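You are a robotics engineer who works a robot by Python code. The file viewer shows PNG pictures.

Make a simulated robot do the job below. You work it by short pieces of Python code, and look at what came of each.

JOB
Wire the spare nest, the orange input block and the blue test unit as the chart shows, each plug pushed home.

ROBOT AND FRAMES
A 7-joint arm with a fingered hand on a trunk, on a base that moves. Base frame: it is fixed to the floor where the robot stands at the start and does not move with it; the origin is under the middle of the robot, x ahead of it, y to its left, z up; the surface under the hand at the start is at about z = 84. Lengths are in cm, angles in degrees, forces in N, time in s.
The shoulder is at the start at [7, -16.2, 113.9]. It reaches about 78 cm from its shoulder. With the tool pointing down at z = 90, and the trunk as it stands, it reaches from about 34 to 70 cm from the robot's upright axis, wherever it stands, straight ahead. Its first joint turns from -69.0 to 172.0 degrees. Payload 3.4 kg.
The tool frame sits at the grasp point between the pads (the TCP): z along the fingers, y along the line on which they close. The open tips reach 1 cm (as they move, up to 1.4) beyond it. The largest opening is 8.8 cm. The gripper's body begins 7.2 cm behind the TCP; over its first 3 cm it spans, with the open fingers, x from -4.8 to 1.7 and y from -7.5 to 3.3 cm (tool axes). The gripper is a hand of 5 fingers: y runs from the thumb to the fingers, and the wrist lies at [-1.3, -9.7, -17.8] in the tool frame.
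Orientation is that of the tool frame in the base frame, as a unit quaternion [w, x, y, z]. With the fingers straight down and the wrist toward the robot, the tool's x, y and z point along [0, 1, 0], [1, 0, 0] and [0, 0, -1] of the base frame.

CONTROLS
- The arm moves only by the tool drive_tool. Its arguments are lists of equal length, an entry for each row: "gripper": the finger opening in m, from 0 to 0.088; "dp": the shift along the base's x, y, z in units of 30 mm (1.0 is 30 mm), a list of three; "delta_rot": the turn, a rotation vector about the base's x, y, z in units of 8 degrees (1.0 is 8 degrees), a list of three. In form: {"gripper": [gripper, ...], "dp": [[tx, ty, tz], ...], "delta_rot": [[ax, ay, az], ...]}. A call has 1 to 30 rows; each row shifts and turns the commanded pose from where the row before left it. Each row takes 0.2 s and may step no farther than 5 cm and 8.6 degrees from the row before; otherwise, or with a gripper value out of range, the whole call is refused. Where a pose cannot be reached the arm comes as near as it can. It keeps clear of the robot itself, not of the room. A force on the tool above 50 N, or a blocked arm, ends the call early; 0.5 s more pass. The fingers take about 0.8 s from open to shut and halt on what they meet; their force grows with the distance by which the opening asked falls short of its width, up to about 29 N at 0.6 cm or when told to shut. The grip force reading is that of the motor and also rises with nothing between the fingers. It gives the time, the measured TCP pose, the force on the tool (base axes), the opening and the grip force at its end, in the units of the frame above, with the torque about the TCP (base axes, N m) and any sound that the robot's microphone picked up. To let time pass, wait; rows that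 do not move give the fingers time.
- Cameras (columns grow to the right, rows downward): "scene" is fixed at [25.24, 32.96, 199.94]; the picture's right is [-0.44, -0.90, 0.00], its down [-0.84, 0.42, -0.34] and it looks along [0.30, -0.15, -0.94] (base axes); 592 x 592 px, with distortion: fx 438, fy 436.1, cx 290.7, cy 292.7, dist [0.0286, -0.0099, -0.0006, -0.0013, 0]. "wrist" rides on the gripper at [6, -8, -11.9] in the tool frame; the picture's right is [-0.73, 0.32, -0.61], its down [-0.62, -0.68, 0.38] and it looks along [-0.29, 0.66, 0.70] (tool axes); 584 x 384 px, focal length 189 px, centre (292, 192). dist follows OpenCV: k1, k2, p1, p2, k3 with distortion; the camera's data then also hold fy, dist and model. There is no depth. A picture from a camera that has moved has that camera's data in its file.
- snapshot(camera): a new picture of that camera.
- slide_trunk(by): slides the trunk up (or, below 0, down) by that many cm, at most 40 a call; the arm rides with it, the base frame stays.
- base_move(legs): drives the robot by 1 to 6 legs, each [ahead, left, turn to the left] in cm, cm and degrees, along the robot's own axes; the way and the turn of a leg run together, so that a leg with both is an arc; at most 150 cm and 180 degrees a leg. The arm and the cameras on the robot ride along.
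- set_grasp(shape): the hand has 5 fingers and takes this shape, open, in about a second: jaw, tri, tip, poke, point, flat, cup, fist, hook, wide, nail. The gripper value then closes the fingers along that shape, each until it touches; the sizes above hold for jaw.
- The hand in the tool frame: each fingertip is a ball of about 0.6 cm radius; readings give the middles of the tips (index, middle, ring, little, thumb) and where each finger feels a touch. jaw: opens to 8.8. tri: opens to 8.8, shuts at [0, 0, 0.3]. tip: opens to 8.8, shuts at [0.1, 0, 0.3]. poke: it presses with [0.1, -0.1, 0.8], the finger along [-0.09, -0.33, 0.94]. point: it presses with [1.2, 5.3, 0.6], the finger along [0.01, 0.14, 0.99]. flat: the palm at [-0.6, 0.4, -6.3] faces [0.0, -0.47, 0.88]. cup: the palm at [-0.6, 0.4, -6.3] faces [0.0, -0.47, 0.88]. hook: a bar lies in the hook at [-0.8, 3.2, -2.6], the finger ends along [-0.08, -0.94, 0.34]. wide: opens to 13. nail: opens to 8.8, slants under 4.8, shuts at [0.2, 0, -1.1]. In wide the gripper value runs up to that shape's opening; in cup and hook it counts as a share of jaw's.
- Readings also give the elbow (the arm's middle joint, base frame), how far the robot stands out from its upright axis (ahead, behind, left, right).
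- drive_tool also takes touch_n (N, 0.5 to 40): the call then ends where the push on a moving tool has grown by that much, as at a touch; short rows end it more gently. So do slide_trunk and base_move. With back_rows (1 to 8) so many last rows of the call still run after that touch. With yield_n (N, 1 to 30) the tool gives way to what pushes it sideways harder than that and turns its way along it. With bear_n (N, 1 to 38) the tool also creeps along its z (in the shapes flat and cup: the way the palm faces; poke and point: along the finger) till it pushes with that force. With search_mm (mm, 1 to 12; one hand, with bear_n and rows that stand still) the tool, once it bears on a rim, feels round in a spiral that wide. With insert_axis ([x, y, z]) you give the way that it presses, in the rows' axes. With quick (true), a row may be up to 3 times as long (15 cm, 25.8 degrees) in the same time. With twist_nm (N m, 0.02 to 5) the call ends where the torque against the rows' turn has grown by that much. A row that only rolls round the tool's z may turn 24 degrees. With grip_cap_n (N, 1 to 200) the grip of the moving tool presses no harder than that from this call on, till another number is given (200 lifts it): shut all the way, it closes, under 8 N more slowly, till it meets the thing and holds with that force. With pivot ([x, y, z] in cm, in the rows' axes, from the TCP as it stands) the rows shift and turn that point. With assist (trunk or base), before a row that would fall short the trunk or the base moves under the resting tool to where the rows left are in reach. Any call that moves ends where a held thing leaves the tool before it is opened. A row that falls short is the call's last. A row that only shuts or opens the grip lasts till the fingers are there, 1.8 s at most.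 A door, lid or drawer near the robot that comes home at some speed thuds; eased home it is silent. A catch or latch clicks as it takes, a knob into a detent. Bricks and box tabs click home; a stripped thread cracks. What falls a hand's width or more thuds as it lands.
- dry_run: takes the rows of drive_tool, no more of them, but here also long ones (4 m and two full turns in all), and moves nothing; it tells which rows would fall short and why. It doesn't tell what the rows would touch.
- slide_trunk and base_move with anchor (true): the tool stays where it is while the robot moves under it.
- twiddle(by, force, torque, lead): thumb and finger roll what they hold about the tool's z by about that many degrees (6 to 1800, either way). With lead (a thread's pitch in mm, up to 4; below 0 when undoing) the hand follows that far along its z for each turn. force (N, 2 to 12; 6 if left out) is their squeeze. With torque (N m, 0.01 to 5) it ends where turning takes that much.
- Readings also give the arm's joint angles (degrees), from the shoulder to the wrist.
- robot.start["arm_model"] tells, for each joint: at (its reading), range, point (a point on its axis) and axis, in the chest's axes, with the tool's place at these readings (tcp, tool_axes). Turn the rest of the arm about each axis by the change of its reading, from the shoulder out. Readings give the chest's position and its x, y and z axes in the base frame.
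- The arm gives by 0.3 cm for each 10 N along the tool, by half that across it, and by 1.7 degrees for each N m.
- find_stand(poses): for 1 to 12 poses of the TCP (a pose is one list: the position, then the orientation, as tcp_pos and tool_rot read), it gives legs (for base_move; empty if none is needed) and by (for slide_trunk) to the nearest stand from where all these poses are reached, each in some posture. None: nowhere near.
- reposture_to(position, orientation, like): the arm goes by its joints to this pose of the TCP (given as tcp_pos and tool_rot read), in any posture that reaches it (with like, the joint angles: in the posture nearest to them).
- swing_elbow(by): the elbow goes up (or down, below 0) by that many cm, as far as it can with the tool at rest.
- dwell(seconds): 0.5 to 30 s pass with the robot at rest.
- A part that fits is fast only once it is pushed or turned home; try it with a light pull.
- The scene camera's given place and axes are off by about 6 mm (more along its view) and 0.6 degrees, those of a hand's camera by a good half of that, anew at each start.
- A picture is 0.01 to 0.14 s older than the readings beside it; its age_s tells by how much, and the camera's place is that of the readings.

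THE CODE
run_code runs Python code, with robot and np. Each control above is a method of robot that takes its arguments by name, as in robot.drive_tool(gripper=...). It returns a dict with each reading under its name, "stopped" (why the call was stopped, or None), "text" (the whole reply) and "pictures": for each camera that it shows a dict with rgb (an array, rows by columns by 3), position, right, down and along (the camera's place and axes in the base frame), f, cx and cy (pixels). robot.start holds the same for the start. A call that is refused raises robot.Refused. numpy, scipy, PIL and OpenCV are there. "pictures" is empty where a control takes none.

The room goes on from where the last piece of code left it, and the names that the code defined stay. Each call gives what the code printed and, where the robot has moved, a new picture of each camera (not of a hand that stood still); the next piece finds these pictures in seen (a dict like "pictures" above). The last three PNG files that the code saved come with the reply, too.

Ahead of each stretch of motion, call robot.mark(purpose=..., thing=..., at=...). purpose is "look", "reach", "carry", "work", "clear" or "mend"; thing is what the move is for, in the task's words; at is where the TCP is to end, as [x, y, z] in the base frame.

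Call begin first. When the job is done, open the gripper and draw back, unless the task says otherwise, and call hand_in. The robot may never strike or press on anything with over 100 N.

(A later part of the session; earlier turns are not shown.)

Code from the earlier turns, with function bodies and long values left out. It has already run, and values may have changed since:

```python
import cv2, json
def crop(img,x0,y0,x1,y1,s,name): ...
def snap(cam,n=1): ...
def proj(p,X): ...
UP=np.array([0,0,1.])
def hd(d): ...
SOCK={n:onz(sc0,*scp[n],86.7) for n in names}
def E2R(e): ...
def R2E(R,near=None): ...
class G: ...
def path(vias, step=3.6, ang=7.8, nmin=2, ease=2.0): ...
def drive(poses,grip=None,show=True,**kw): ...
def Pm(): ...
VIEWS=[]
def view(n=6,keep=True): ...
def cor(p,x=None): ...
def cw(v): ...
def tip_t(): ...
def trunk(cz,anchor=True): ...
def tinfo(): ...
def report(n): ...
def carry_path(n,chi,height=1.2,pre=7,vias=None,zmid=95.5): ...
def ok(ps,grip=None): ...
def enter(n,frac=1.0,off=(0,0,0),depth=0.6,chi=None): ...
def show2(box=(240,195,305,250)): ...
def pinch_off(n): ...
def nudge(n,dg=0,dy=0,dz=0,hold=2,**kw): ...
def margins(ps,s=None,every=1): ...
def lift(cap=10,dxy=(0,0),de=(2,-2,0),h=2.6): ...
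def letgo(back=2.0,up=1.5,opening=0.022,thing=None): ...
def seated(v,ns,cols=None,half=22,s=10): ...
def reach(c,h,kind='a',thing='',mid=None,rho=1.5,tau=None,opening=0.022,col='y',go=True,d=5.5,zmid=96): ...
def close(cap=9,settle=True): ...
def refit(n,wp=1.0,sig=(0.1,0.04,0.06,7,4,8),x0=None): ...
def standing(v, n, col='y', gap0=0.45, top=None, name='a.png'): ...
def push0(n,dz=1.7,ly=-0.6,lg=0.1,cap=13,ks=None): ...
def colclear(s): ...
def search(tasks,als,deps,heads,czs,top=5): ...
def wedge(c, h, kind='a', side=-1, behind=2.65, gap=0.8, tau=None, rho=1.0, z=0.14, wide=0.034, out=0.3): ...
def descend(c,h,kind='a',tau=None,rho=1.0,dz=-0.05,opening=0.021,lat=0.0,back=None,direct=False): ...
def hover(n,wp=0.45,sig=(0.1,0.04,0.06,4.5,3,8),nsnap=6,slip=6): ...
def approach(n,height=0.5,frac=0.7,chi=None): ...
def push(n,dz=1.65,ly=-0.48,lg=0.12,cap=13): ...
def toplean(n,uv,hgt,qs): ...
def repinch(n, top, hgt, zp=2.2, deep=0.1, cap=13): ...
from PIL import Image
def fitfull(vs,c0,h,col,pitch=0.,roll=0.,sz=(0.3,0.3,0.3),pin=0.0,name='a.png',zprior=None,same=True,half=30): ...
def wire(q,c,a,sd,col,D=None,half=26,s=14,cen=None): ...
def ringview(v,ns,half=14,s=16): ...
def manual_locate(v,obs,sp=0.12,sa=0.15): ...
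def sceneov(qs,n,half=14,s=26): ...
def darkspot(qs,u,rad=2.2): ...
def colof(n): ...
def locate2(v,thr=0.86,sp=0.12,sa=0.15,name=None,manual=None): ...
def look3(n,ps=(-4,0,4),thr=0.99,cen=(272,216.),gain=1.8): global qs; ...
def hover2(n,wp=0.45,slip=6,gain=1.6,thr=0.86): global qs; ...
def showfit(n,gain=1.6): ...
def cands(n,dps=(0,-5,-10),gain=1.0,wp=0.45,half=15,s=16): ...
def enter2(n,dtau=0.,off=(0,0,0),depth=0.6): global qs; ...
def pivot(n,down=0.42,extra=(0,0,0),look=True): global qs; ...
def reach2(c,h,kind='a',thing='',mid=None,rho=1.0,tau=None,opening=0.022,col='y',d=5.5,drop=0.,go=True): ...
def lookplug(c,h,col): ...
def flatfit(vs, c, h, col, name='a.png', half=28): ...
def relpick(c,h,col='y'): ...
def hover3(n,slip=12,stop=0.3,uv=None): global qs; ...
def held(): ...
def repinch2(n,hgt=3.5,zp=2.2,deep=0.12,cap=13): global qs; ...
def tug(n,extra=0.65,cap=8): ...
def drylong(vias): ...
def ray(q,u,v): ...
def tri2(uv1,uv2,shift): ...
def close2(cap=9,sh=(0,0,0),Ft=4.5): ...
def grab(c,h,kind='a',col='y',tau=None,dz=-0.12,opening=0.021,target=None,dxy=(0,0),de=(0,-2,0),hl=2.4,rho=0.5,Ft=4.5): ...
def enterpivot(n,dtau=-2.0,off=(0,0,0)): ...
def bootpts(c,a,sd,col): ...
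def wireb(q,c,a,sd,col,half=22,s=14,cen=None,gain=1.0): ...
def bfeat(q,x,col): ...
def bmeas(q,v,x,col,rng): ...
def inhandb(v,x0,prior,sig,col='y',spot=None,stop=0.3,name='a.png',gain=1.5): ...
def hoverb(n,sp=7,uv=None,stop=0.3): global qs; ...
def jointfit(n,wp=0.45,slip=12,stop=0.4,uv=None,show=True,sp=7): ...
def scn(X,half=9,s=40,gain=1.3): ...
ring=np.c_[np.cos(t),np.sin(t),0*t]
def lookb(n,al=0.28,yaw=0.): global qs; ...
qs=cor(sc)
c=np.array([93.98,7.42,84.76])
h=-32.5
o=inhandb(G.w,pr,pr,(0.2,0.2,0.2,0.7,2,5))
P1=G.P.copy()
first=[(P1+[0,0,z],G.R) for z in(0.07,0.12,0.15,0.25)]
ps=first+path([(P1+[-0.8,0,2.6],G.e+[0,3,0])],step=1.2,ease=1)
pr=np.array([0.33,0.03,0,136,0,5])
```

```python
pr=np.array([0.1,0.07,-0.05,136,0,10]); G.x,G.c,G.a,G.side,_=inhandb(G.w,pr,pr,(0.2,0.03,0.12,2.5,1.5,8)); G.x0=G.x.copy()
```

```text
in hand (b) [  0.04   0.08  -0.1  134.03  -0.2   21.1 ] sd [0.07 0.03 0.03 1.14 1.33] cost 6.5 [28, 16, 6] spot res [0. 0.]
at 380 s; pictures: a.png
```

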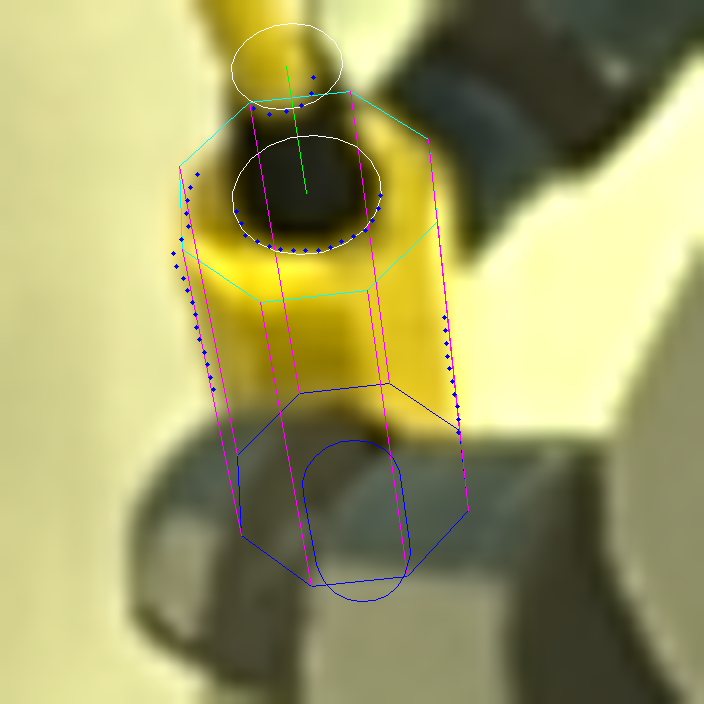

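```python
r=trunk(136,anchor=False); tinfo()
ps=carry_path('I6',100,height=1.1,pre=0,vias=lambda P0,e0,Ph,ei:[(np.array([82,7,102.]),e0+(ei-e0)*0.25),(np.array([62,3,105.]),e0+(ei-e0)*0.7),(np.array([46,-1,102.]),e0+(ei-e0)*0.97),(Ph+[-2.2,-0.4,4.5],ei)])
ps[-4:]=[(p-k*np.array([0.5,0.09,0]),R_) for (p,R_),k in zip(ps[-4:],(1.5,1.6,1.0,0))]
print([np.round(p,1).tolist() for p,_ in ps[-7:]],R2E(ps[-1][1]),margins(ps,every=2).round())
if held() and ok(ps,0.0):
    r=drive(ps,0.0); tinfo()
    if held(): G.x0=G.x.copy(); d=lookb('I6',al=0.06)
```

```text
t 381.3 P [92.97  7.72 96.61] e [ 57.36 -42.02   0.42] dP [0. 0. 0.] F [-0.2, -0.2, 0.1] open 1.02 5.2 q [ 36  45 -41  58  18 -30  -7] elb 119 cz 136.11 | touch: [[0.05, 0.75, 0.33], -, -, -, [0.01, -0.56, 0.35]]
None
 idx [-0.01  1.16  0.4 ] touch [0.05 0.75 0.33] rel [ 0.06 -0.41 -0.07] down -0.01; thumb [-0.03 -1.07  0.16] touch [ 0.01 -0.56  0.35] rel [0.04 0.51 0.19] down 0.17; []
[[50.5, 0.3, 103.9], [47.4, -0.5, 103.0], [45.8, -1.2, 100.4], [44.9, -1.4, 97.0], [46.0, -1.2, 94.1], [47.3, -1.0, 91.9], [47.8, -0.9, 90.9]] [100.    44.03  -0.2 ] [49. 56. 51. 44. 40. 27. 18. 15. 29. 28.]
20 rows: every row is in reach
t 387.0 P [47.69 -0.97 90.93] e [99.86 43.93 -0.39] dP [-0.11 -0.05 -0.  ] F [-0.6, -0.3, 0.4] open 1.0 4.7 q [  6  69 -57  88 131 -59 -72] elb 123 cz 136.26 | touch: [[-0.04, 0.73, 0.34], -, -, -, [-0.07, -0.72, 0.35]] / joints allow a turn about the tool's z of: [40.0, -30.0]
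 idx [0.02 1.11 0.32] touch [-0.04  0.73  0.34] rel [-0.06 -0.38  0.02] down 0.06; thumb [-0.03 -1.07  0.16] touch [-0.07 -0.72  0.35] rel [-0.04  0.35  0.19] down 0.16; []
located by ['E1', 'E2', 'I1', 'BP'] ['I8', 'I4', 'I7', 'E3'] dx [ 0.01  0.07 -0.04 -0.01 -0.03 -0.05] true-cmd [-0.06 -0.17 -0.08] true-read [ 0.05 -0.12 -0.08]
pinch-socket: g 0.03 y -0.25 z 3.46 force g -0.6 y -0.2 z 0.4
in hand (b) [  0.06   0.09  -0.12 139.92   0.69  20.7 ] sd [0.03 0.04 0.03 1.11 1.26] cost 7.2 [28, 15, 7] spot res [0. 0.]
tip-socket [ 0.17 -0.1   1.05] lean [5.51 1.97] camera z 103.5
at 387 s; pictures: scene, wrist, a.png
```

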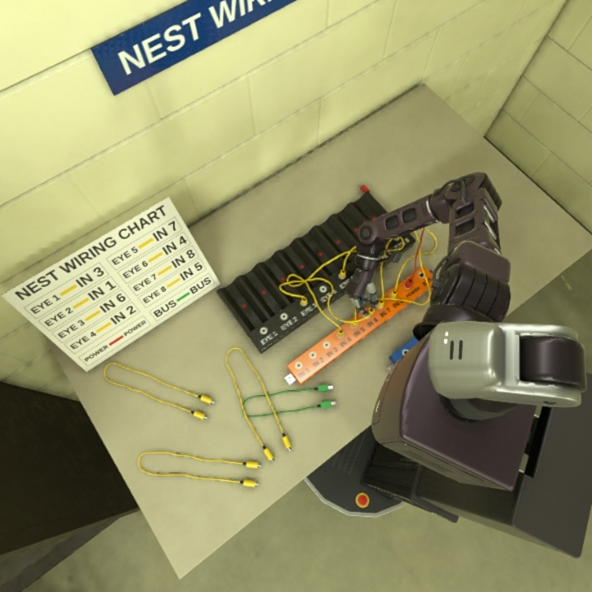

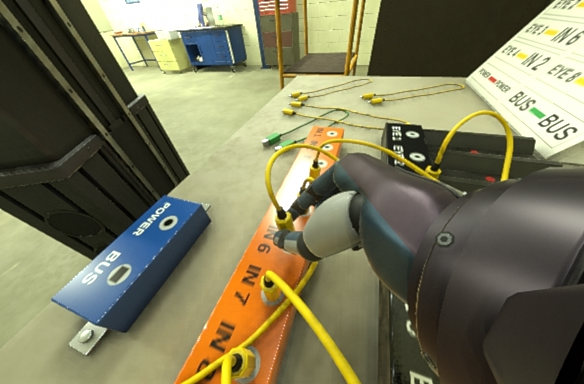

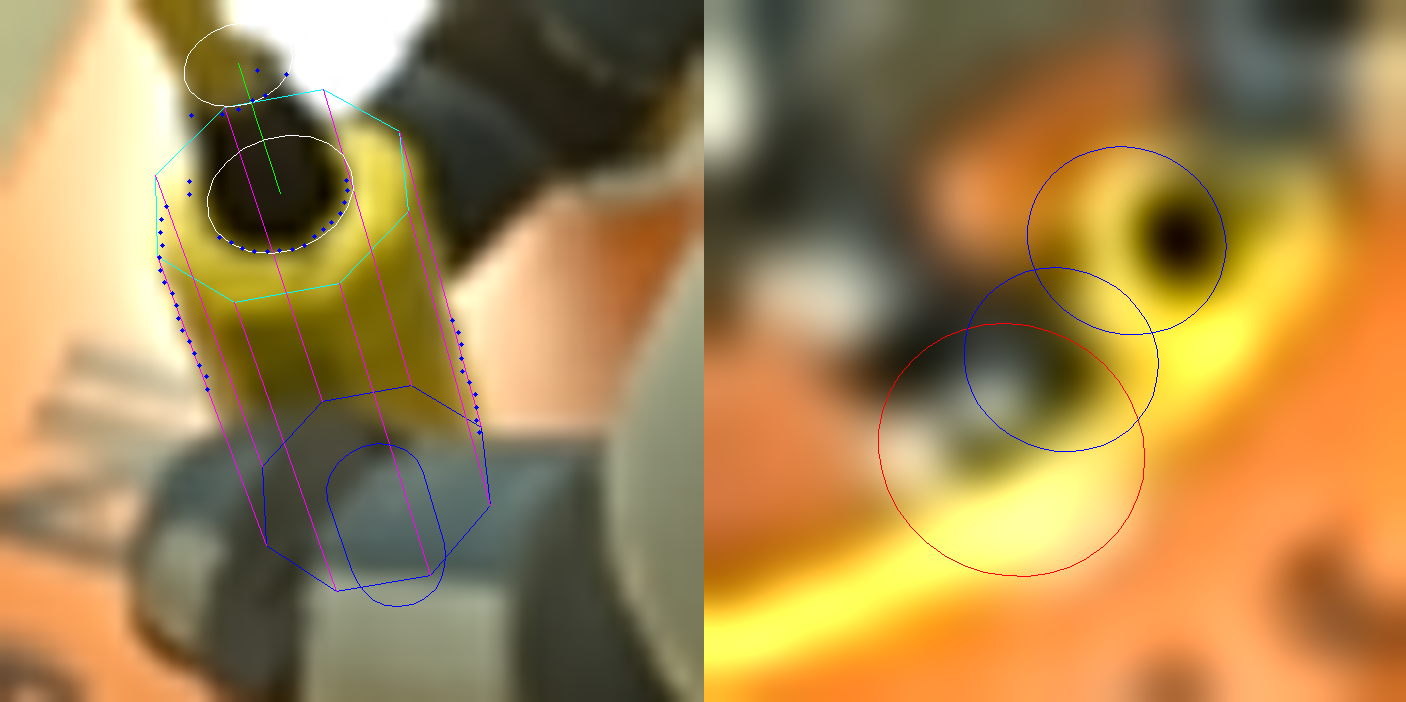

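```python
def enterb(n,off,depth=0.55):
    d=G.Pt+G.Rt@tip_t()-SOCK[n]; P1=G.P.copy(); sh=(np.array(off)-d)*[1,1,0]; zs=d[2]
    robot.mark(purpose='work',thing=G.thing,at=(SOCK[n]+[0,0,1.5]).tolist())
    ps=[(P1+sh*0.6-[0,0,0.3*zs],G.R),(P1+sh-[0,0,0.6*zs],G.R)]+[(P1+sh-[0,0,zs+z],G.R) for z in np.arange(-0.25,depth,0.11)]
    r=drive(ps,0.0,touch_n=2.0); tinfo(); return lookb(n,al=G.x[0])
d=enterb('I6',0.09*hd(10)-0.04*hd(100))
```

```text
t 389.3 P [47.63 -0.86 89.67] e [99.86 43.93 -0.39] dP [0. 0. 0.] F [-0.5, 0.7, 0.2] open 0.96 6.3 q [  6  67 -57  85 130 -60 -73] elb 122 cz 136.26 | touch: [[0.03, 0.64, 0.31], -, -, -, [-0.03, -0.67, 0.3]] / joints allow a turn about the tool's z of: [40.0, -30.0] / stopped in row 9: the force on the tool changed by as much as was asked; the commanded pose now lies on the row's line, as far along as the tool got
STOPPED: stopped in row 9: the force on the tool changed by as much as was asked; the commanded pose now lies on the row's line, as far along as the tool got
 idx [0.03 1.07 0.47] touch [0.03 0.64 0.31] rel [ 0.   -0.43 -0.16] down -0.11; thumb [-0.03 -1.07  0.16] touch [-0.03 -0.67  0.3 ] rel [0.   0.4  0.14] down 0.10; []
located by ['E1', 'E2', 'I1', 'I2', 'BP'] ['I8', 'I4', 'I7', 'E3'] dx [-0.11  0.09 -0.05  0.06  0.06  0.03] true-cmd [-0.03 -0.14  0.  ] true-read [-0.03 -0.14  0.  ]
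pinch-socket: g -0.15 y -0.16 z 2.23 force g -0.4 y 0.8 z 0.2
in hand (b) [  0.06   0.15  -0.11 143.93  -0.05  18.86] sd [0.03 0.04 0.03 1.11 1.23] cost 5.9 [29, 15, 7] spot res [0. 0.]
tip-socket [ 0.15  0.03 -0.17] lean [9.62 1.96] camera z 102.3
at 389 s; pictures: scene, wrist, a.png
```

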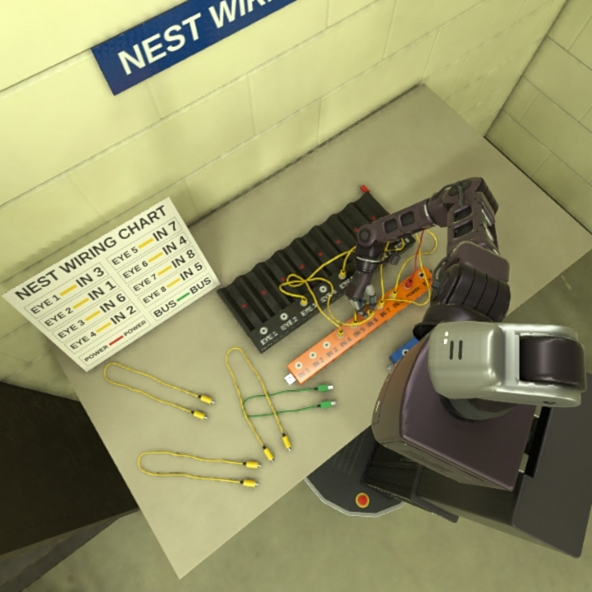

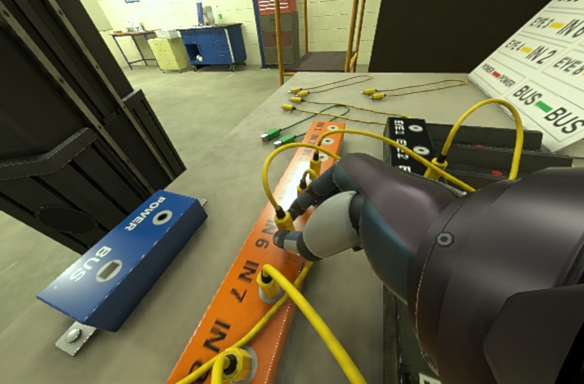

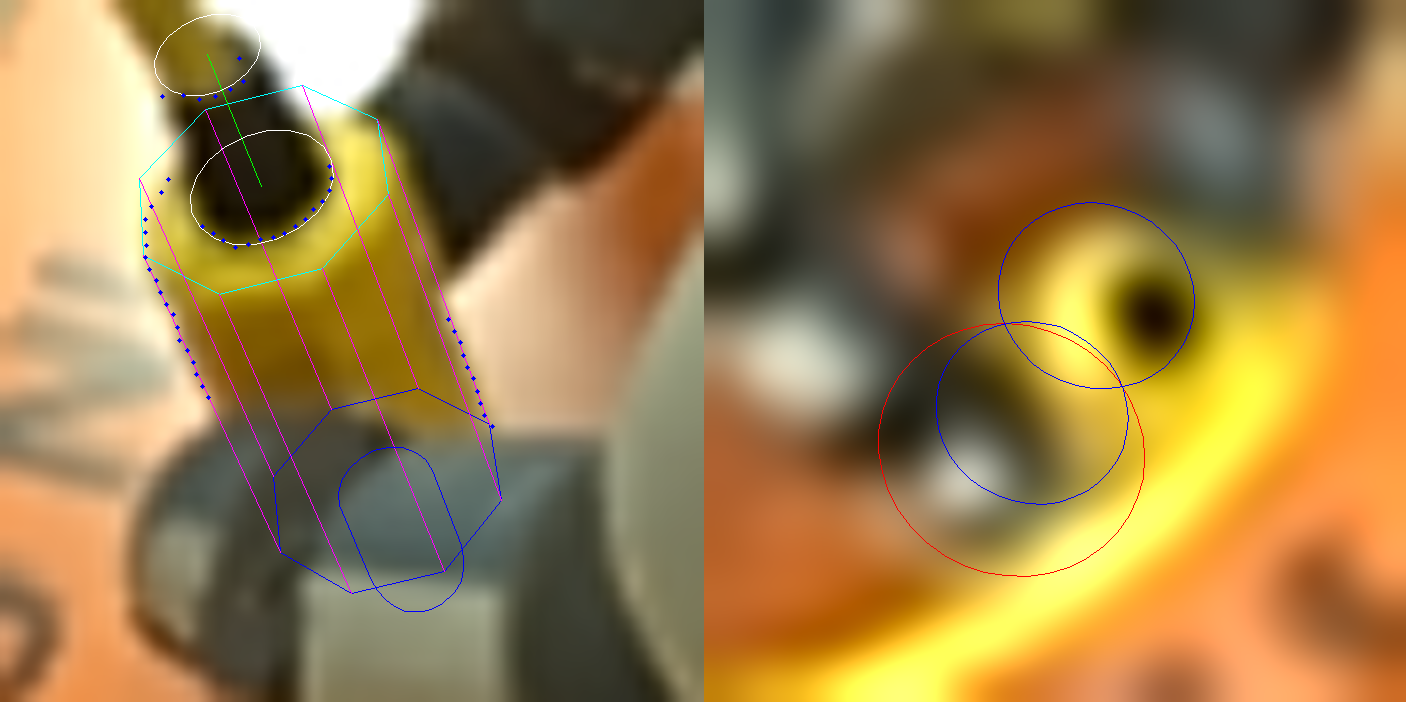

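```python
P1=G.P.copy(); sh=np.array([0.24,0.10,0])
r=drive([(P1+sh*k-[0,0,z],G.R) for k,z in((0.05,0.1),(0.25,0.18),(0.55,0.26),(0.85,0.35),(1,0.45),(1,0.45))],0.0); tinfo(); d=lookb('I6',al=G.x[0])
```

```text
t 390.9 P [47.91 -0.74 89.42] e [99.71 44.03 -0.46] dP [0.04 0.02 0.2 ] F [-2.6, -0.3, 9.5] open 0.83 10.1 q [  6  66 -57  84 130 -61 -73] elb 122 cz 136.29 | touch: [[0.23, 0.65, 0.37], -, -, -, [0.23, -0.67, 0.33]] / joints allow a turn about the tool's z of: [40.0, -30.0]
 idx [0.21 1.05 0.3 ] touch [0.23 0.65 0.37] rel [ 0.02 -0.4   0.07] down 0.04; thumb [ 0.12 -1.11  0.19] touch [ 0.23 -0.67  0.33] rel [0.11 0.44 0.14] down 0.02; []
located by ['E1', 'E2', 'I2', 'BP'] ['I8', 'I4', 'I7', 'E3'] dx [-0.08  0.03 -0.1   0.02 -0.    0.03] true-cmd [-0.12 -0.14  0.18] true-read [-0.16 -0.16 -0.02]
pinch-socket: g -0.05 y -0.11 z 2.12 force g -2.6 y 0.1 z 9.5
in hand (b) [  0.04   0.27  -0.22 143.11  -0.89  20.72] sd [0.03 0.04 0.03 1.03 1.1 ] cost 8.2 [31, 15, 7] spot res [0. 0.]
tip-socket [ 0.07  0.16 -0.28] lean [8.72 1.11] camera z 102.0
at 391 s; pictures: scene, wrist, a.png
```

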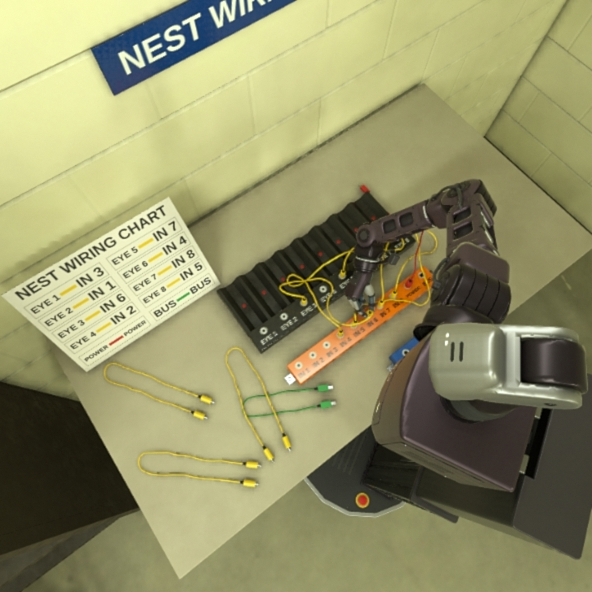

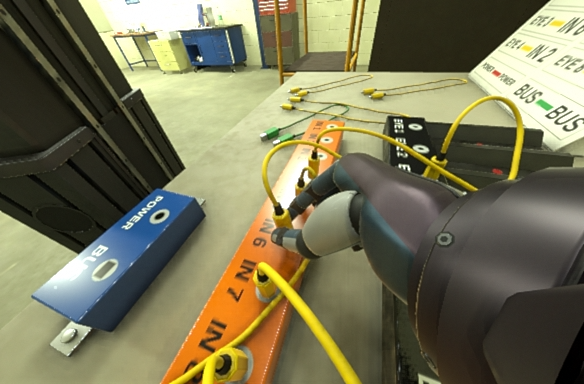

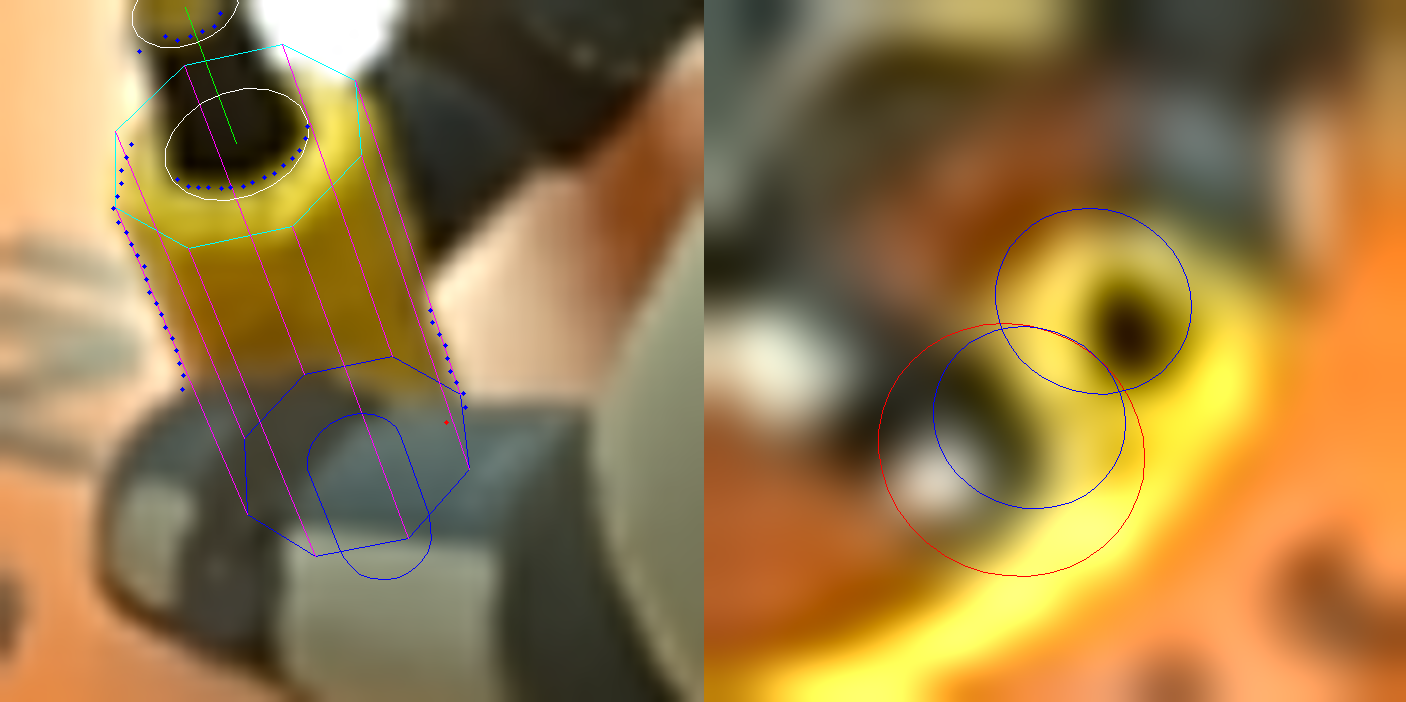

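```python
def fitb2(n,sp=6,stop=0.25,bias=(0,0),show=True,yaw=0.):
    pr=G.x.copy(); pr[1]=0.06; pr[4]=yaw; u=proj(qs,G.Pt+G.Rt@(G.c-G.a*1.68)); ds=darkspot(qs,u,3)-np.array(bias)
    G.x,G.c,G.a,G.side,im=inhandb(G.w,G.x,pr,(0.3,0.06,0.12,sp,2.0,8),spot=ds,stop=stop,name='a.png' if show else None,gain=1.1)
    print('top',G.Pt+G.Rt@(G.c-G.a*1.325)-SOCK[n]); return report(n)
d=fitb2('I6')
```

```text
in hand (b) [ -0.16   0.14  -0.12 142.82  -1.71  20.01] sd [0.05 0.04 0.03 1.13 1.37] cost 8.8 [32, 15, 7] spot res [-0.25  0.01]
top [-0.4  -0.01  3.57]
tip-socket [ 0.15  0.01 -0.07] lean [8.57 0.26] camera z 102.0
at 391 s; pictures: a.png
```

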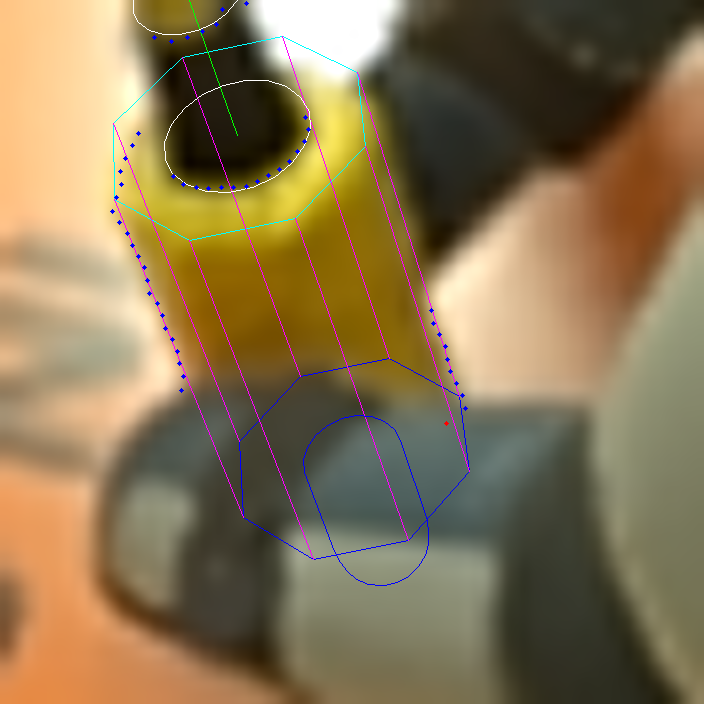

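```python
robot.mark(purpose='mend',thing=G.thing,at=(SOCK['I6']+[0,0,2.6]).tolist())
e1=G.e+[0,6,0]; R1=E2R(e1); Rn=R1@G.R.T@G.Rt; tp=tip_t()-[0.08,0,0.04]
P1=SOCK['I6']+[-0.02,0,0.35]-Rn@tp-np.array([-0.08,-0.14,-0.03]); P0=G.P.copy(); print(P1-P0)
ps=[(P0+[0,0,0.3],G.R),(P0+[0,0,0.55]+0.15*(P1-P0)*[1,1,0],E2R(G.e+[0,1,0])),((P0+P1)/2*[1,1,0]+[0,0,P1[2]+0.05],E2R(G.e+[0,3.5,0])),(P1,R1),(P1,R1)]
r=drive(ps,0.0); tinfo()
def lookb2(n,**kw):
    global qs
    G.w=w=view(8,keep=False); locate2(w); qs=cor(snap('scene',10)); G.bias=G.Pt-Pm(); pinch_off(n); return fitb2(n,**kw)
d=lookb2('I6')
```

```text
[-0.06  0.02  0.64]
t 392.3 P [47.91 -0.63 89.96] e [99.62 49.69 -0.53] dP [0.1  0.11 0.1 ] F [0.0, -1.1, -0.2] open 0.68 3.9 q [  8  64 -58  79 131 -67 -71] elb 121 cz 136.19 | touch: [[-0.02, 0.62, 0.36], -, -, -, [-0.01, -0.62, 0.32]] / joints allow a turn about the tool's z of: [200.0, -20.0]
 idx [-0.01  1.09  0.41] touch [-0.02  0.62  0.36] rel [-0.01 -0.47 -0.05] down -0.02; thumb [ 0.02 -1.04  0.24] touch [-0.01 -0.62  0.32] rel [-0.03  0.42  0.08] down 0.07; []
located by ['E1', 'E2', 'I2', 'BP'] ['I8', 'I4', 'I7', 'E3'] dx [-0.08 -0.06 -0.05  0.02 -0.01 -0.03] true-cmd [-0.03 -0.07 -0.03] true-read [-0.13 -0.17 -0.13]
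pinch-socket: g 0.03 y 0.03 z 2.40 force g -0.2 y -1.1 z -0.2
in hand (b) [ -0.03   0.07  -0.09 143.08   1.23  17.32] sd [0.05 0.04 0.03 1.27 1.43] cost 8.1 [26, 16, 7] spot res [-0.35 -0.16]
top [-0.15  0.04  3.76]
tip-socket [0.04 0.18 0.09] lean [2.97 2.23] camera z 102.0
at 392 s; pictures: scene, wrist, a.png
```

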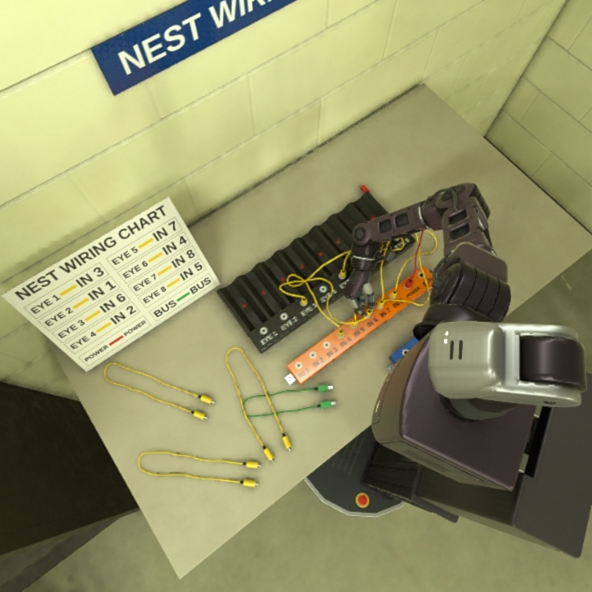

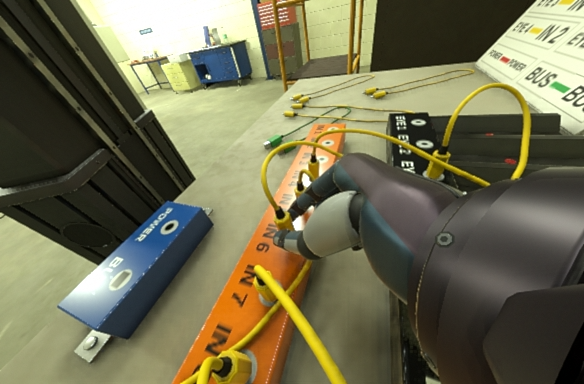

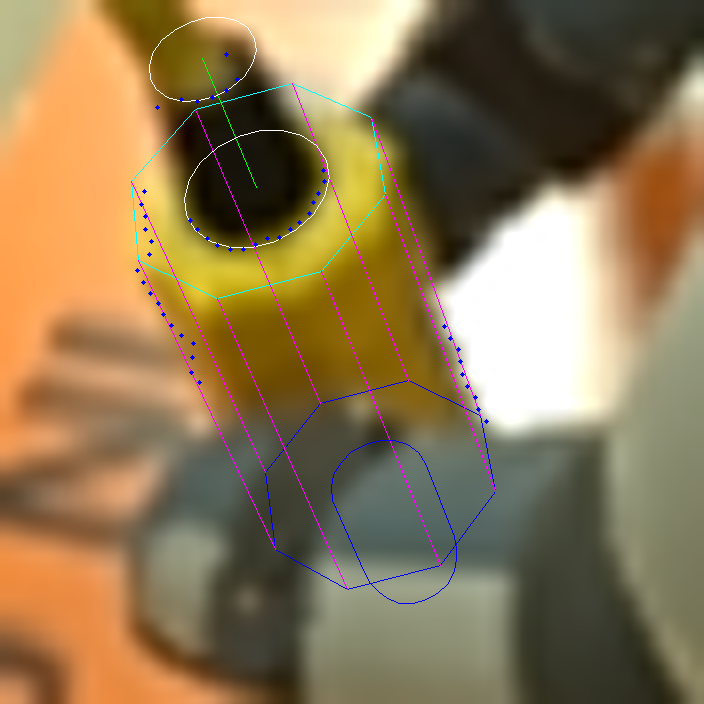

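```python
robot.mark(purpose='work',thing=G.thing,at=(SOCK['I6']+[0,0,1.5]).tolist())
P1=G.P+[-0.04,-0.09,0]
r=drive([(P1-[0,0,z],G.R) for z in np.arange(0.0,0.85,0.11)],0.0,touch_n=2.0); tinfo(); d=lookb2('I6')
```

```text
t 393.8 P [47.89 -0.77 89.59] e [99.62 49.69 -0.53] dP [0. 0. 0.] F [-0.3, -0.2, 0.9] open 0.85 5.1 q [  8  63 -58  79 131 -67 -71] elb 121 cz 136.19 | touch: [[0.11, 0.72, 0.31], -, -, -, [-0.06, -0.73, 0.37]] / joints allow a turn about the tool's z of: [200.0, -20.0] / stopped in row 5: the force on the tool changed by as much as was asked; the commanded pose now lies on the row's line, as far along as the tool got
STOPPED: stopped in row 5: the force on the tool changed by as much as was asked; the commanded pose now lies on the row's line, as far along as the tool got
 idx [0.05 0.94 0.28] touch [0.11 0.72 0.31] rel [ 0.06 -0.22  0.03] down -0.02; thumb [ 0.02 -1.04  0.24] touch [-0.06 -0.73  0.37] rel [-0.08  0.31  0.13] down 0.14; []
located by ['E1', 'E2', 'I2', 'BP'] ['I8', 'I4', 'I7', 'E3'] dx [-0.06  0.02 -0.03  0.01  0.03  0.05] true-cmd [-0.2  -0.2   0.03] true-read [-0.2  -0.2   0.03]
pinch-socket: g -0.05 y -0.19 z 2.26 force g -0.3 y -0.1 z 0.9
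in hand (b) [ -0.07   0.1   -0.06 142.54   0.1   17.2 ] sd [0.05 0.04 0.03 1.14 1.42] cost 10.8 [25, 15, 7] spot res [-0.24 -0.06]
top [-0.17 -0.14  3.65]
tip-socket [ 0.01 -0.07 -0.02] lean [2.73 1.04] camera z 101.8
at 394 s; pictures: scene, wrist, a.png
```

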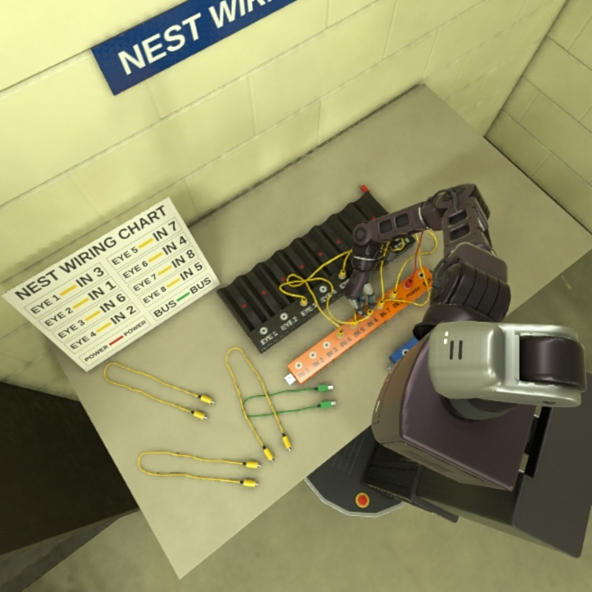

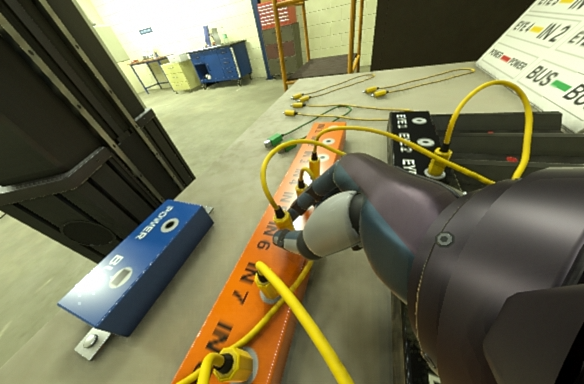

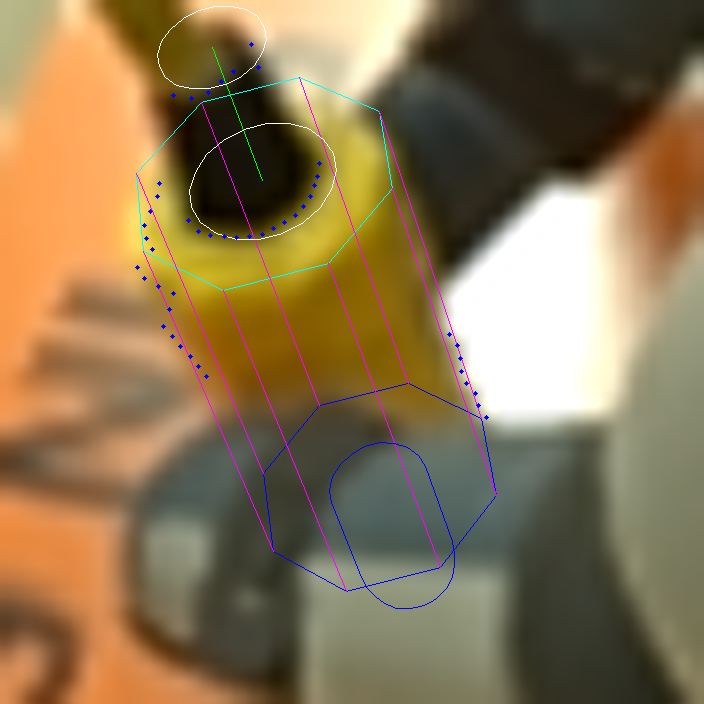

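```python
q=cw(G.w); ims=[]; im2=[]
for n in('I7','I8','I5'):
    ims.append(wireb(q,SOCK[n]+[0,0,0.1+1.325],-UP,hd(100),'y',half=20,s=12,cen=proj(q,SOCK[n]+[0,0,2.2]),gain=1.0))
for n,gap in(('I7',0.1),('I6',0.8),('I5',0.1)):
    im,T_=scn(SOCK[n]+[0,0,2],half=8,s=30,gain=1.0); cv2.polylines(im,[T_(SOCK[n]+0.92*ring)],True,(255,0,0),1); cv2.polylines(im,[T_(SOCK[n]+[0,0,gap+2.65]+0.66*ring)],True,(0,0,255),1)
    u=proj(qs,SOCK[n]+[0,0,gap+3.0]); print(n,darkspot(qs,u,3)-u); im2.append(im)
Image.fromarray(np.vstack([np.hstack(ims),np.hstack(im2)])).save('a.png')
```

```text
I7 [-0.52 -0.61]
I6 [0.71 0.07]
I5 [-1.09 -1.39]
at 394 s; pictures: a.png
```

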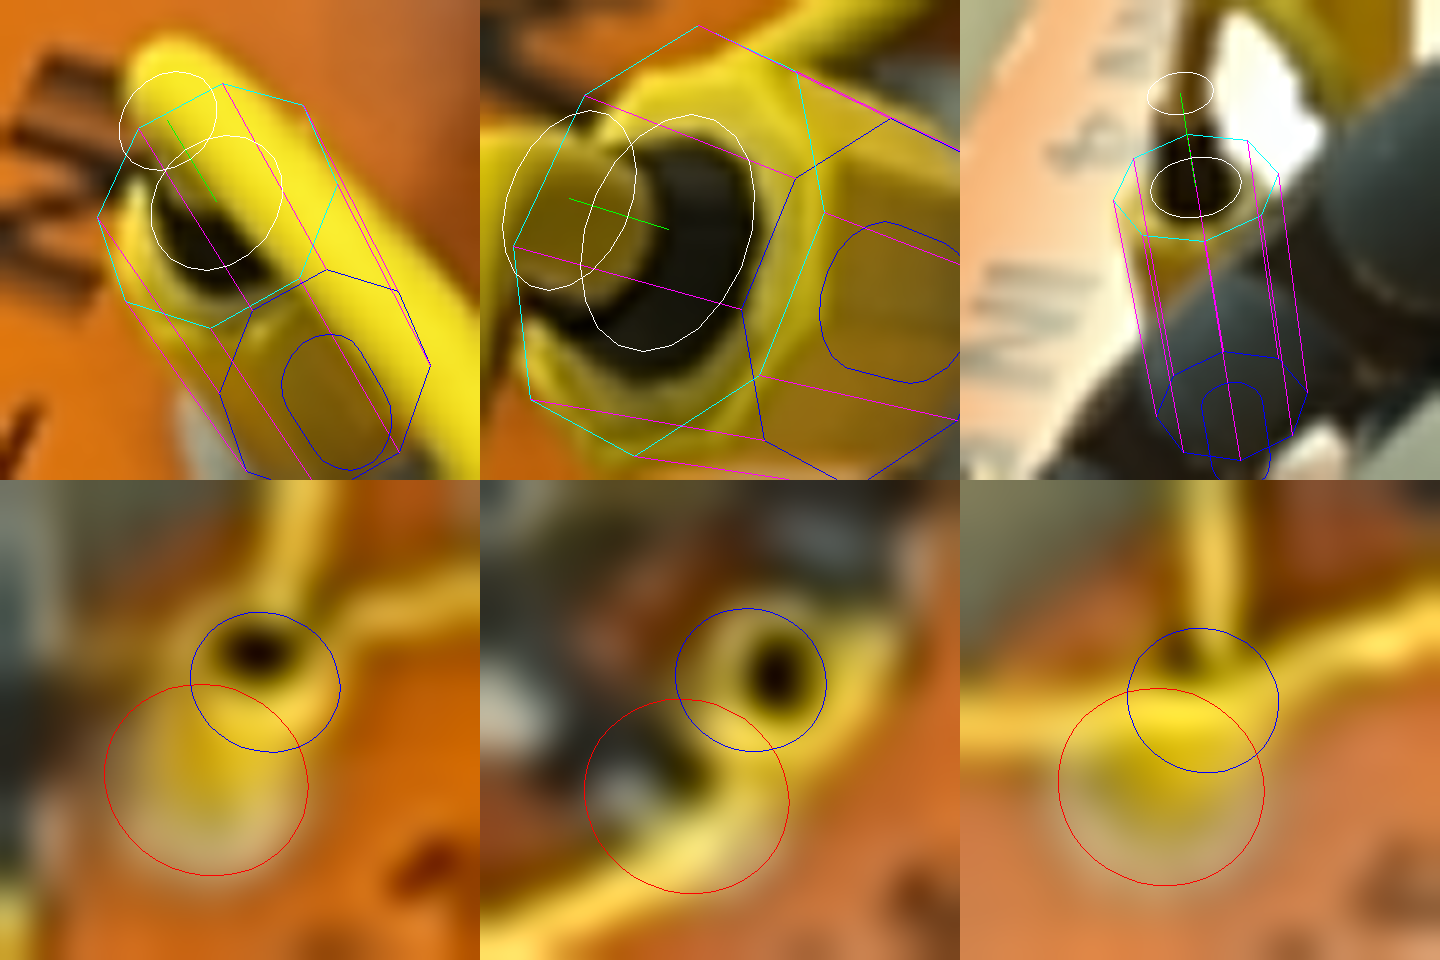

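```python
w=view(14,keep=False); w['dx']=G.w['dx']; G.w=w; ims=[]
for yw in(-4,0,4,8):
    pr=G.x.copy(); pr[4]=yw; pr[1]=0.07+0.005*yw; pr[0]=0.; x,c_,a_,sd_,im=inhandb(w,pr,pr,(0.3,0.02,0.1,5,0.2,8),name=None,gain=1.1); t_=G.Pt+G.Rt@(c_+a_*2.355)-SOCK['I6']; u=proj(qs,G.Pt+G.Rt@(c_-a_*1.68))
    print('   tip g %.2f y %.2f z %.2f'%(t_@hd(10),t_@hd(100),t_[2]),'top',darkspot(qs,u,3)-u); ims.append(im[:500,80:530])
Image.fromarray(np.hstack(ims)).save('a.png'); crop(w['rgb'],235,130,335,330,6,'b.png')
```

```text
in hand (b) [  0.02   0.05  -0.05 147.98  -3.99  12.36] sd [0.03 0.02 0.02 1.13 0.2 ] cost 9.3 [24, 15, 7] spot res [0. 0.]
   tip g 0.24 y -0.29 z -0.10 top [-0.28 -0.75]
in hand (b) [ -0.09   0.07  -0.06 145.13   0.01  11.31] sd [0.04 0.02 0.02 0.95 0.2 ] cost 8.5 [26, 15, 8] spot res [0. 0.]
   tip g 0.10 y -0.10 z -0.00 top [-0.5  -0.22]
in hand (b) [ -0.23   0.09  -0.06 142.19   4.01   9.81] sd [0.04 0.02 0.02 0.72 0.2 ] cost 7.1 [26, 16, 7] spot res [0. 0.]
   tip g -0.02 y 0.07 z 0.14 top [-0.74  0.42]
in hand (b) [ -0.4    0.12  -0.08 139.22   7.99   9.25] sd [0.05 0.02 0.02 0.59 0.2 ] cost 6.4 [26, 16, 7] spot res [0. 0.]
   tip g -0.14 y 0.21 z 0.35 top [-1.04  1.18]
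at 394 s; pictures: a.png, b.png
```

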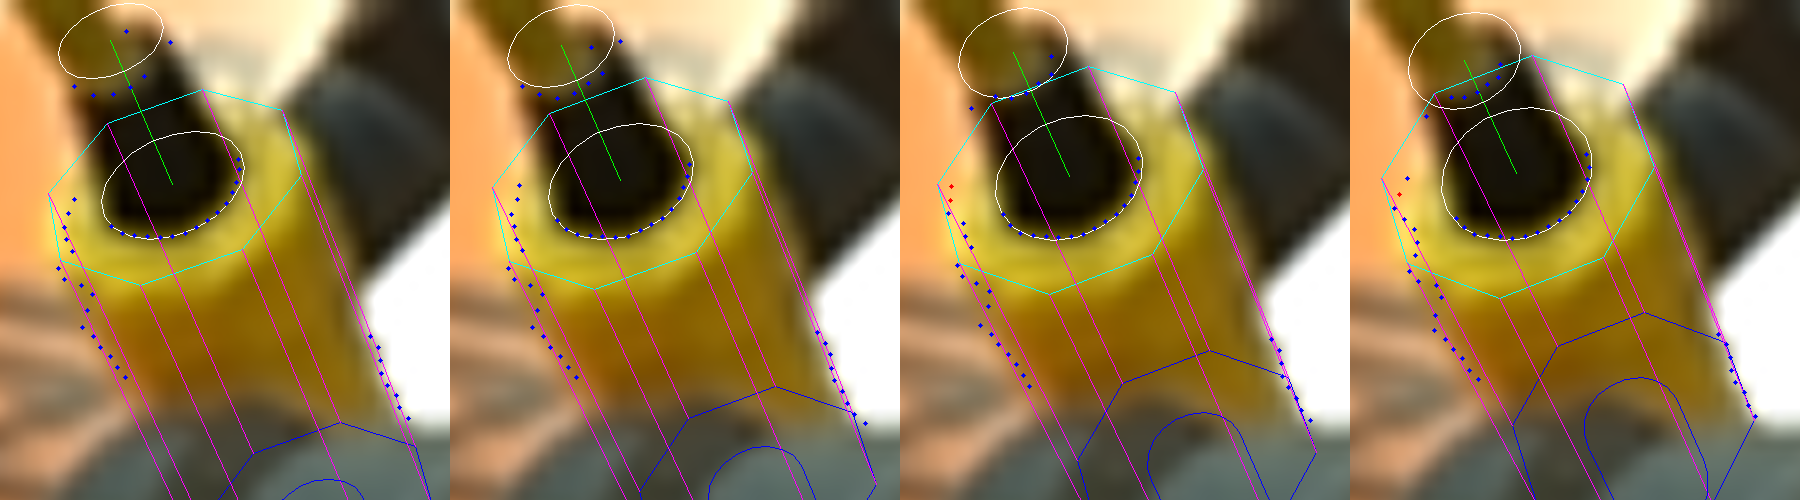

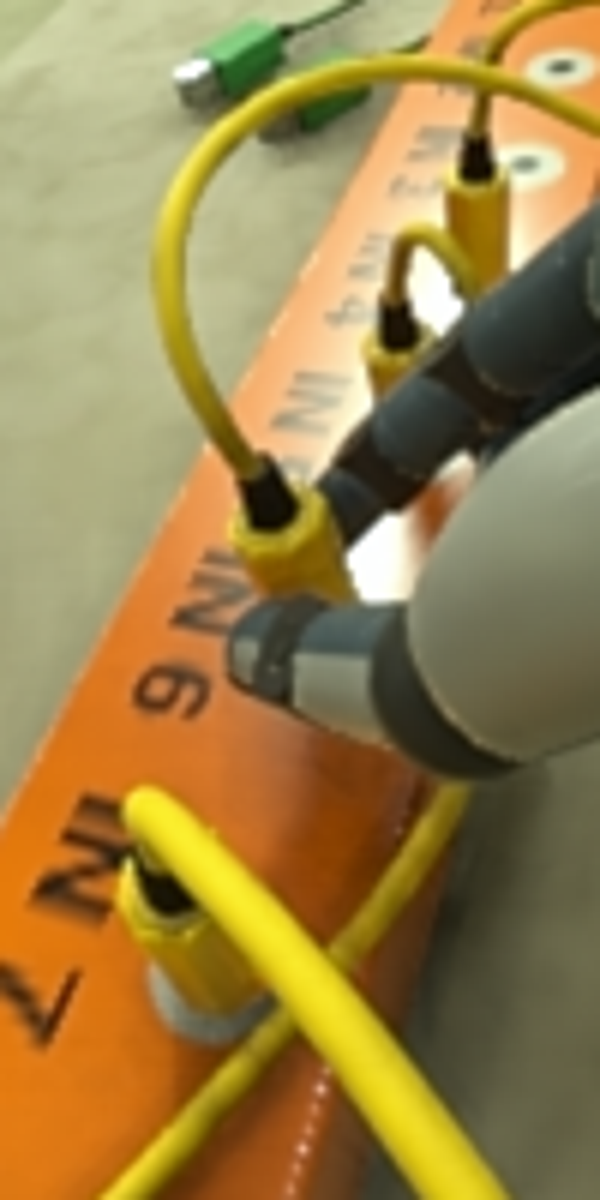

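```python
robot.mark(purpose='mend',thing=G.thing,at=(SOCK['I6']+[0,0,2.3]).tolist())
P1=G.P.copy(); sh=-0.15*hd(10)+0.13*hd(100)
r=drive([(P1+[0,0,0.2],G.R),(P1+0.6*sh+[0,0,0.28],G.R),(P1+sh+[0,0,0.22],G.R)]+[(P1+sh+[0,0,z],G.R) for z in np.arange(0.1,-0.6,-0.11)],0.0,touch_n=2.2); tinfo(); d=lookb2('I6',yaw=-2)
```

```text
t 396.1 P [47.71 -0.76 89.61] e [99.62 49.69 -0.53] dP [0. 0. 0.] F [-0.2, 0.9, 0.5] open 0.59 6.2 q [  8  63 -57  79 131 -67 -71] elb 121 cz 136.19 | touch: [[0.04, 0.64, 0.4], -, -, -, [0.02, -0.7, 0.31]] / joints allow a turn about the tool's z of: [200.0, -20.0] / stopped in row 9: the force on the tool changed by as much as was asked; the commanded pose now lies on the row's line, as far along as the tool got
STOPPED: stopped in row 9: the force on the tool changed by as much as was asked; the commanded pose now lies on the row's line, as far along as the tool got
 idx [0.16 1.   0.4 ] touch [0.04 0.64 0.4 ] rel [-0.12 -0.36  0.  ] down 0.09; thumb [ 0.02 -1.04  0.24] touch [ 0.02 -0.7   0.31] rel [0.   0.34 0.07] down 0.04; []
located by ['E1', 'E2', 'I2', 'BP'] ['I4', 'I7', 'E3'] dx [-0.11  0.1   0.05 -0.06  0.03 -0.09] true-cmd [-0.18 -0.12 -0.07] true-read [-0.18 -0.12 -0.07]
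pinch-socket: g -0.28 y -0.05 z 2.19 force g -0.0 y 0.9 z 0.5
in hand (b) [  0.01   0.04  -0.   143.87   0.39  16.94] sd [0.05 0.04 0.04 1.39 1.48] cost 11.7 [29, 16, 7] spot res [-0.26 -0.24]
top [-0.37 -0.09  3.5 ]
tip-socket [-0.11  0.01 -0.17] lean [4.   1.53] camera z 101.7
at 396 s; pictures: scene, wrist, a.png
```

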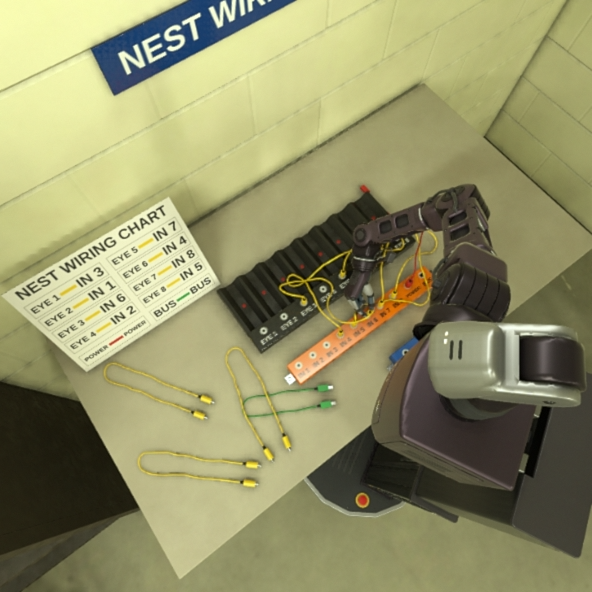

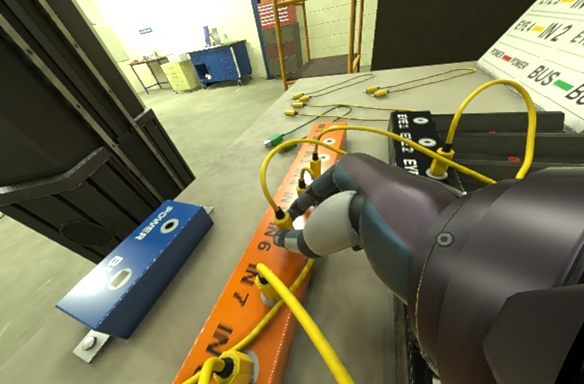

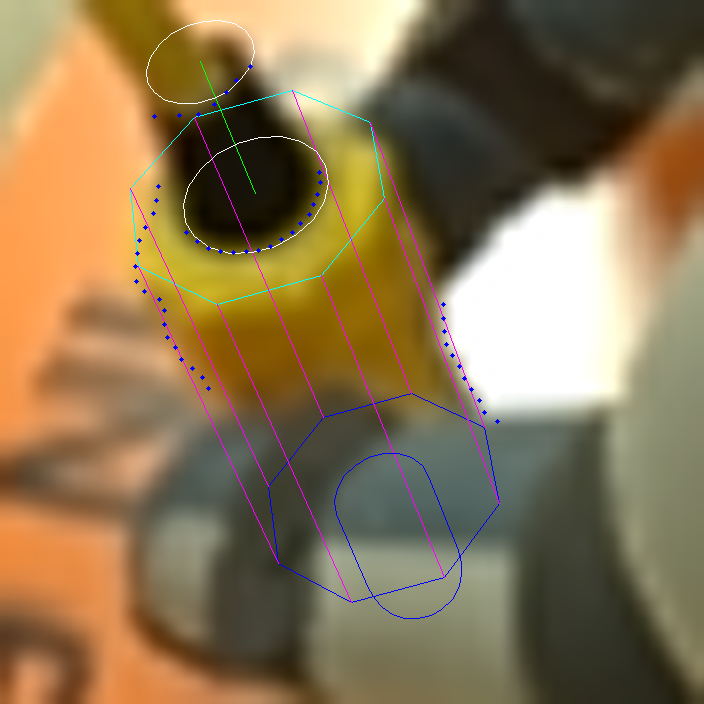

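```python
robot.mark(purpose='work',thing=G.thing,at=(SOCK['I6']+[0,0,1.5]).tolist())
P1=G.P.copy(); sh=np.array([0.33,0.06,0])
r=drive([(P1+sh*k-[0,0,z],G.R) for k,z in((0.1,0.08),(0.35,0.13),(0.65,0.18),(0.9,0.25),(1,0.35),(1,0.35))],0.0); tinfo(); d=lookb2('I6',yaw=-1)
```

```text
t 397.8 P [47.97 -0.66 89.2 ] e [99.61 49.79 -0.54] dP [-0.07  0.04 -0.06] F [0.1, 0.5, 5.6] open 0.54 9.7 q [  8  62 -57  77 131 -68 -72] elb 120 cz 136.19 | touch: [[-0.04, 0.69, 0.44], -, -, -, [0.15, -0.66, 0.28]] / joints allow a turn about the tool's z of: [200.0, -20.0]
 idx [0.02 1.02 0.44] touch [-0.04  0.69  0.44] rel [-0.06 -0.33  0.  ] down 0.05; thumb [ 0.14 -0.94  0.31] touch [ 0.15 -0.66  0.28] rel [ 0.01  0.28 -0.03] down -0.03; []
located by ['E1', 'E2', 'BP'] ['I8', 'I4', 'I7', 'E3'] dx [-0.03  0.02 -0.09  0.01  0.01 -0.02] true-cmd [-0.18 -0.06 -0.03] true-read [-0.11 -0.1   0.03]
pinch-socket: g 0.03 y 0.08 z 1.83 force g 0.2 y 0.5 z 5.6
Traceback (most recent call last):
  File "code196", line 3, in <module>
    r=drive([(P1+sh*k-[0,0,z],G.R) for k,z in((0.1,0.08),(0.35,0.13),(0.65,0.18),(0.9,0.25),(1,0.35),(1,0.35))],0.0); tinfo(); d=lookb2('I6',yaw=-1)
                                                                                                                                 ~~~~~~^^^^^^^^^^^^^
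  File "code191", line 8, in lookb2
    G.w=w=view(8,keep=False); locate2(w); qs=cor(snap('scene',10)); G.bias=G.Pt-Pm(); pinch_off(n); return fitb2(n,**kw)
                                                                                                           ~~~~~^^^^^^^^
  File "code190", line 2, in fitb2
    pr=G.x.copy(); pr[1]=0.06; pr[4]=yaw; u=proj(qs,G.Pt+G.Rt@(G.c-G.a*1.68)); ds=darkspot(qs,u,3)-np.array(bias)
                                                                                  ~~~~~~~~~~~~~~~~^~~~~~~~~~~~~~~
TypeError: unsupported operand type(s) for -: 'NoneType' and 'int'
at 398 s; pictures: scene, wrist
```

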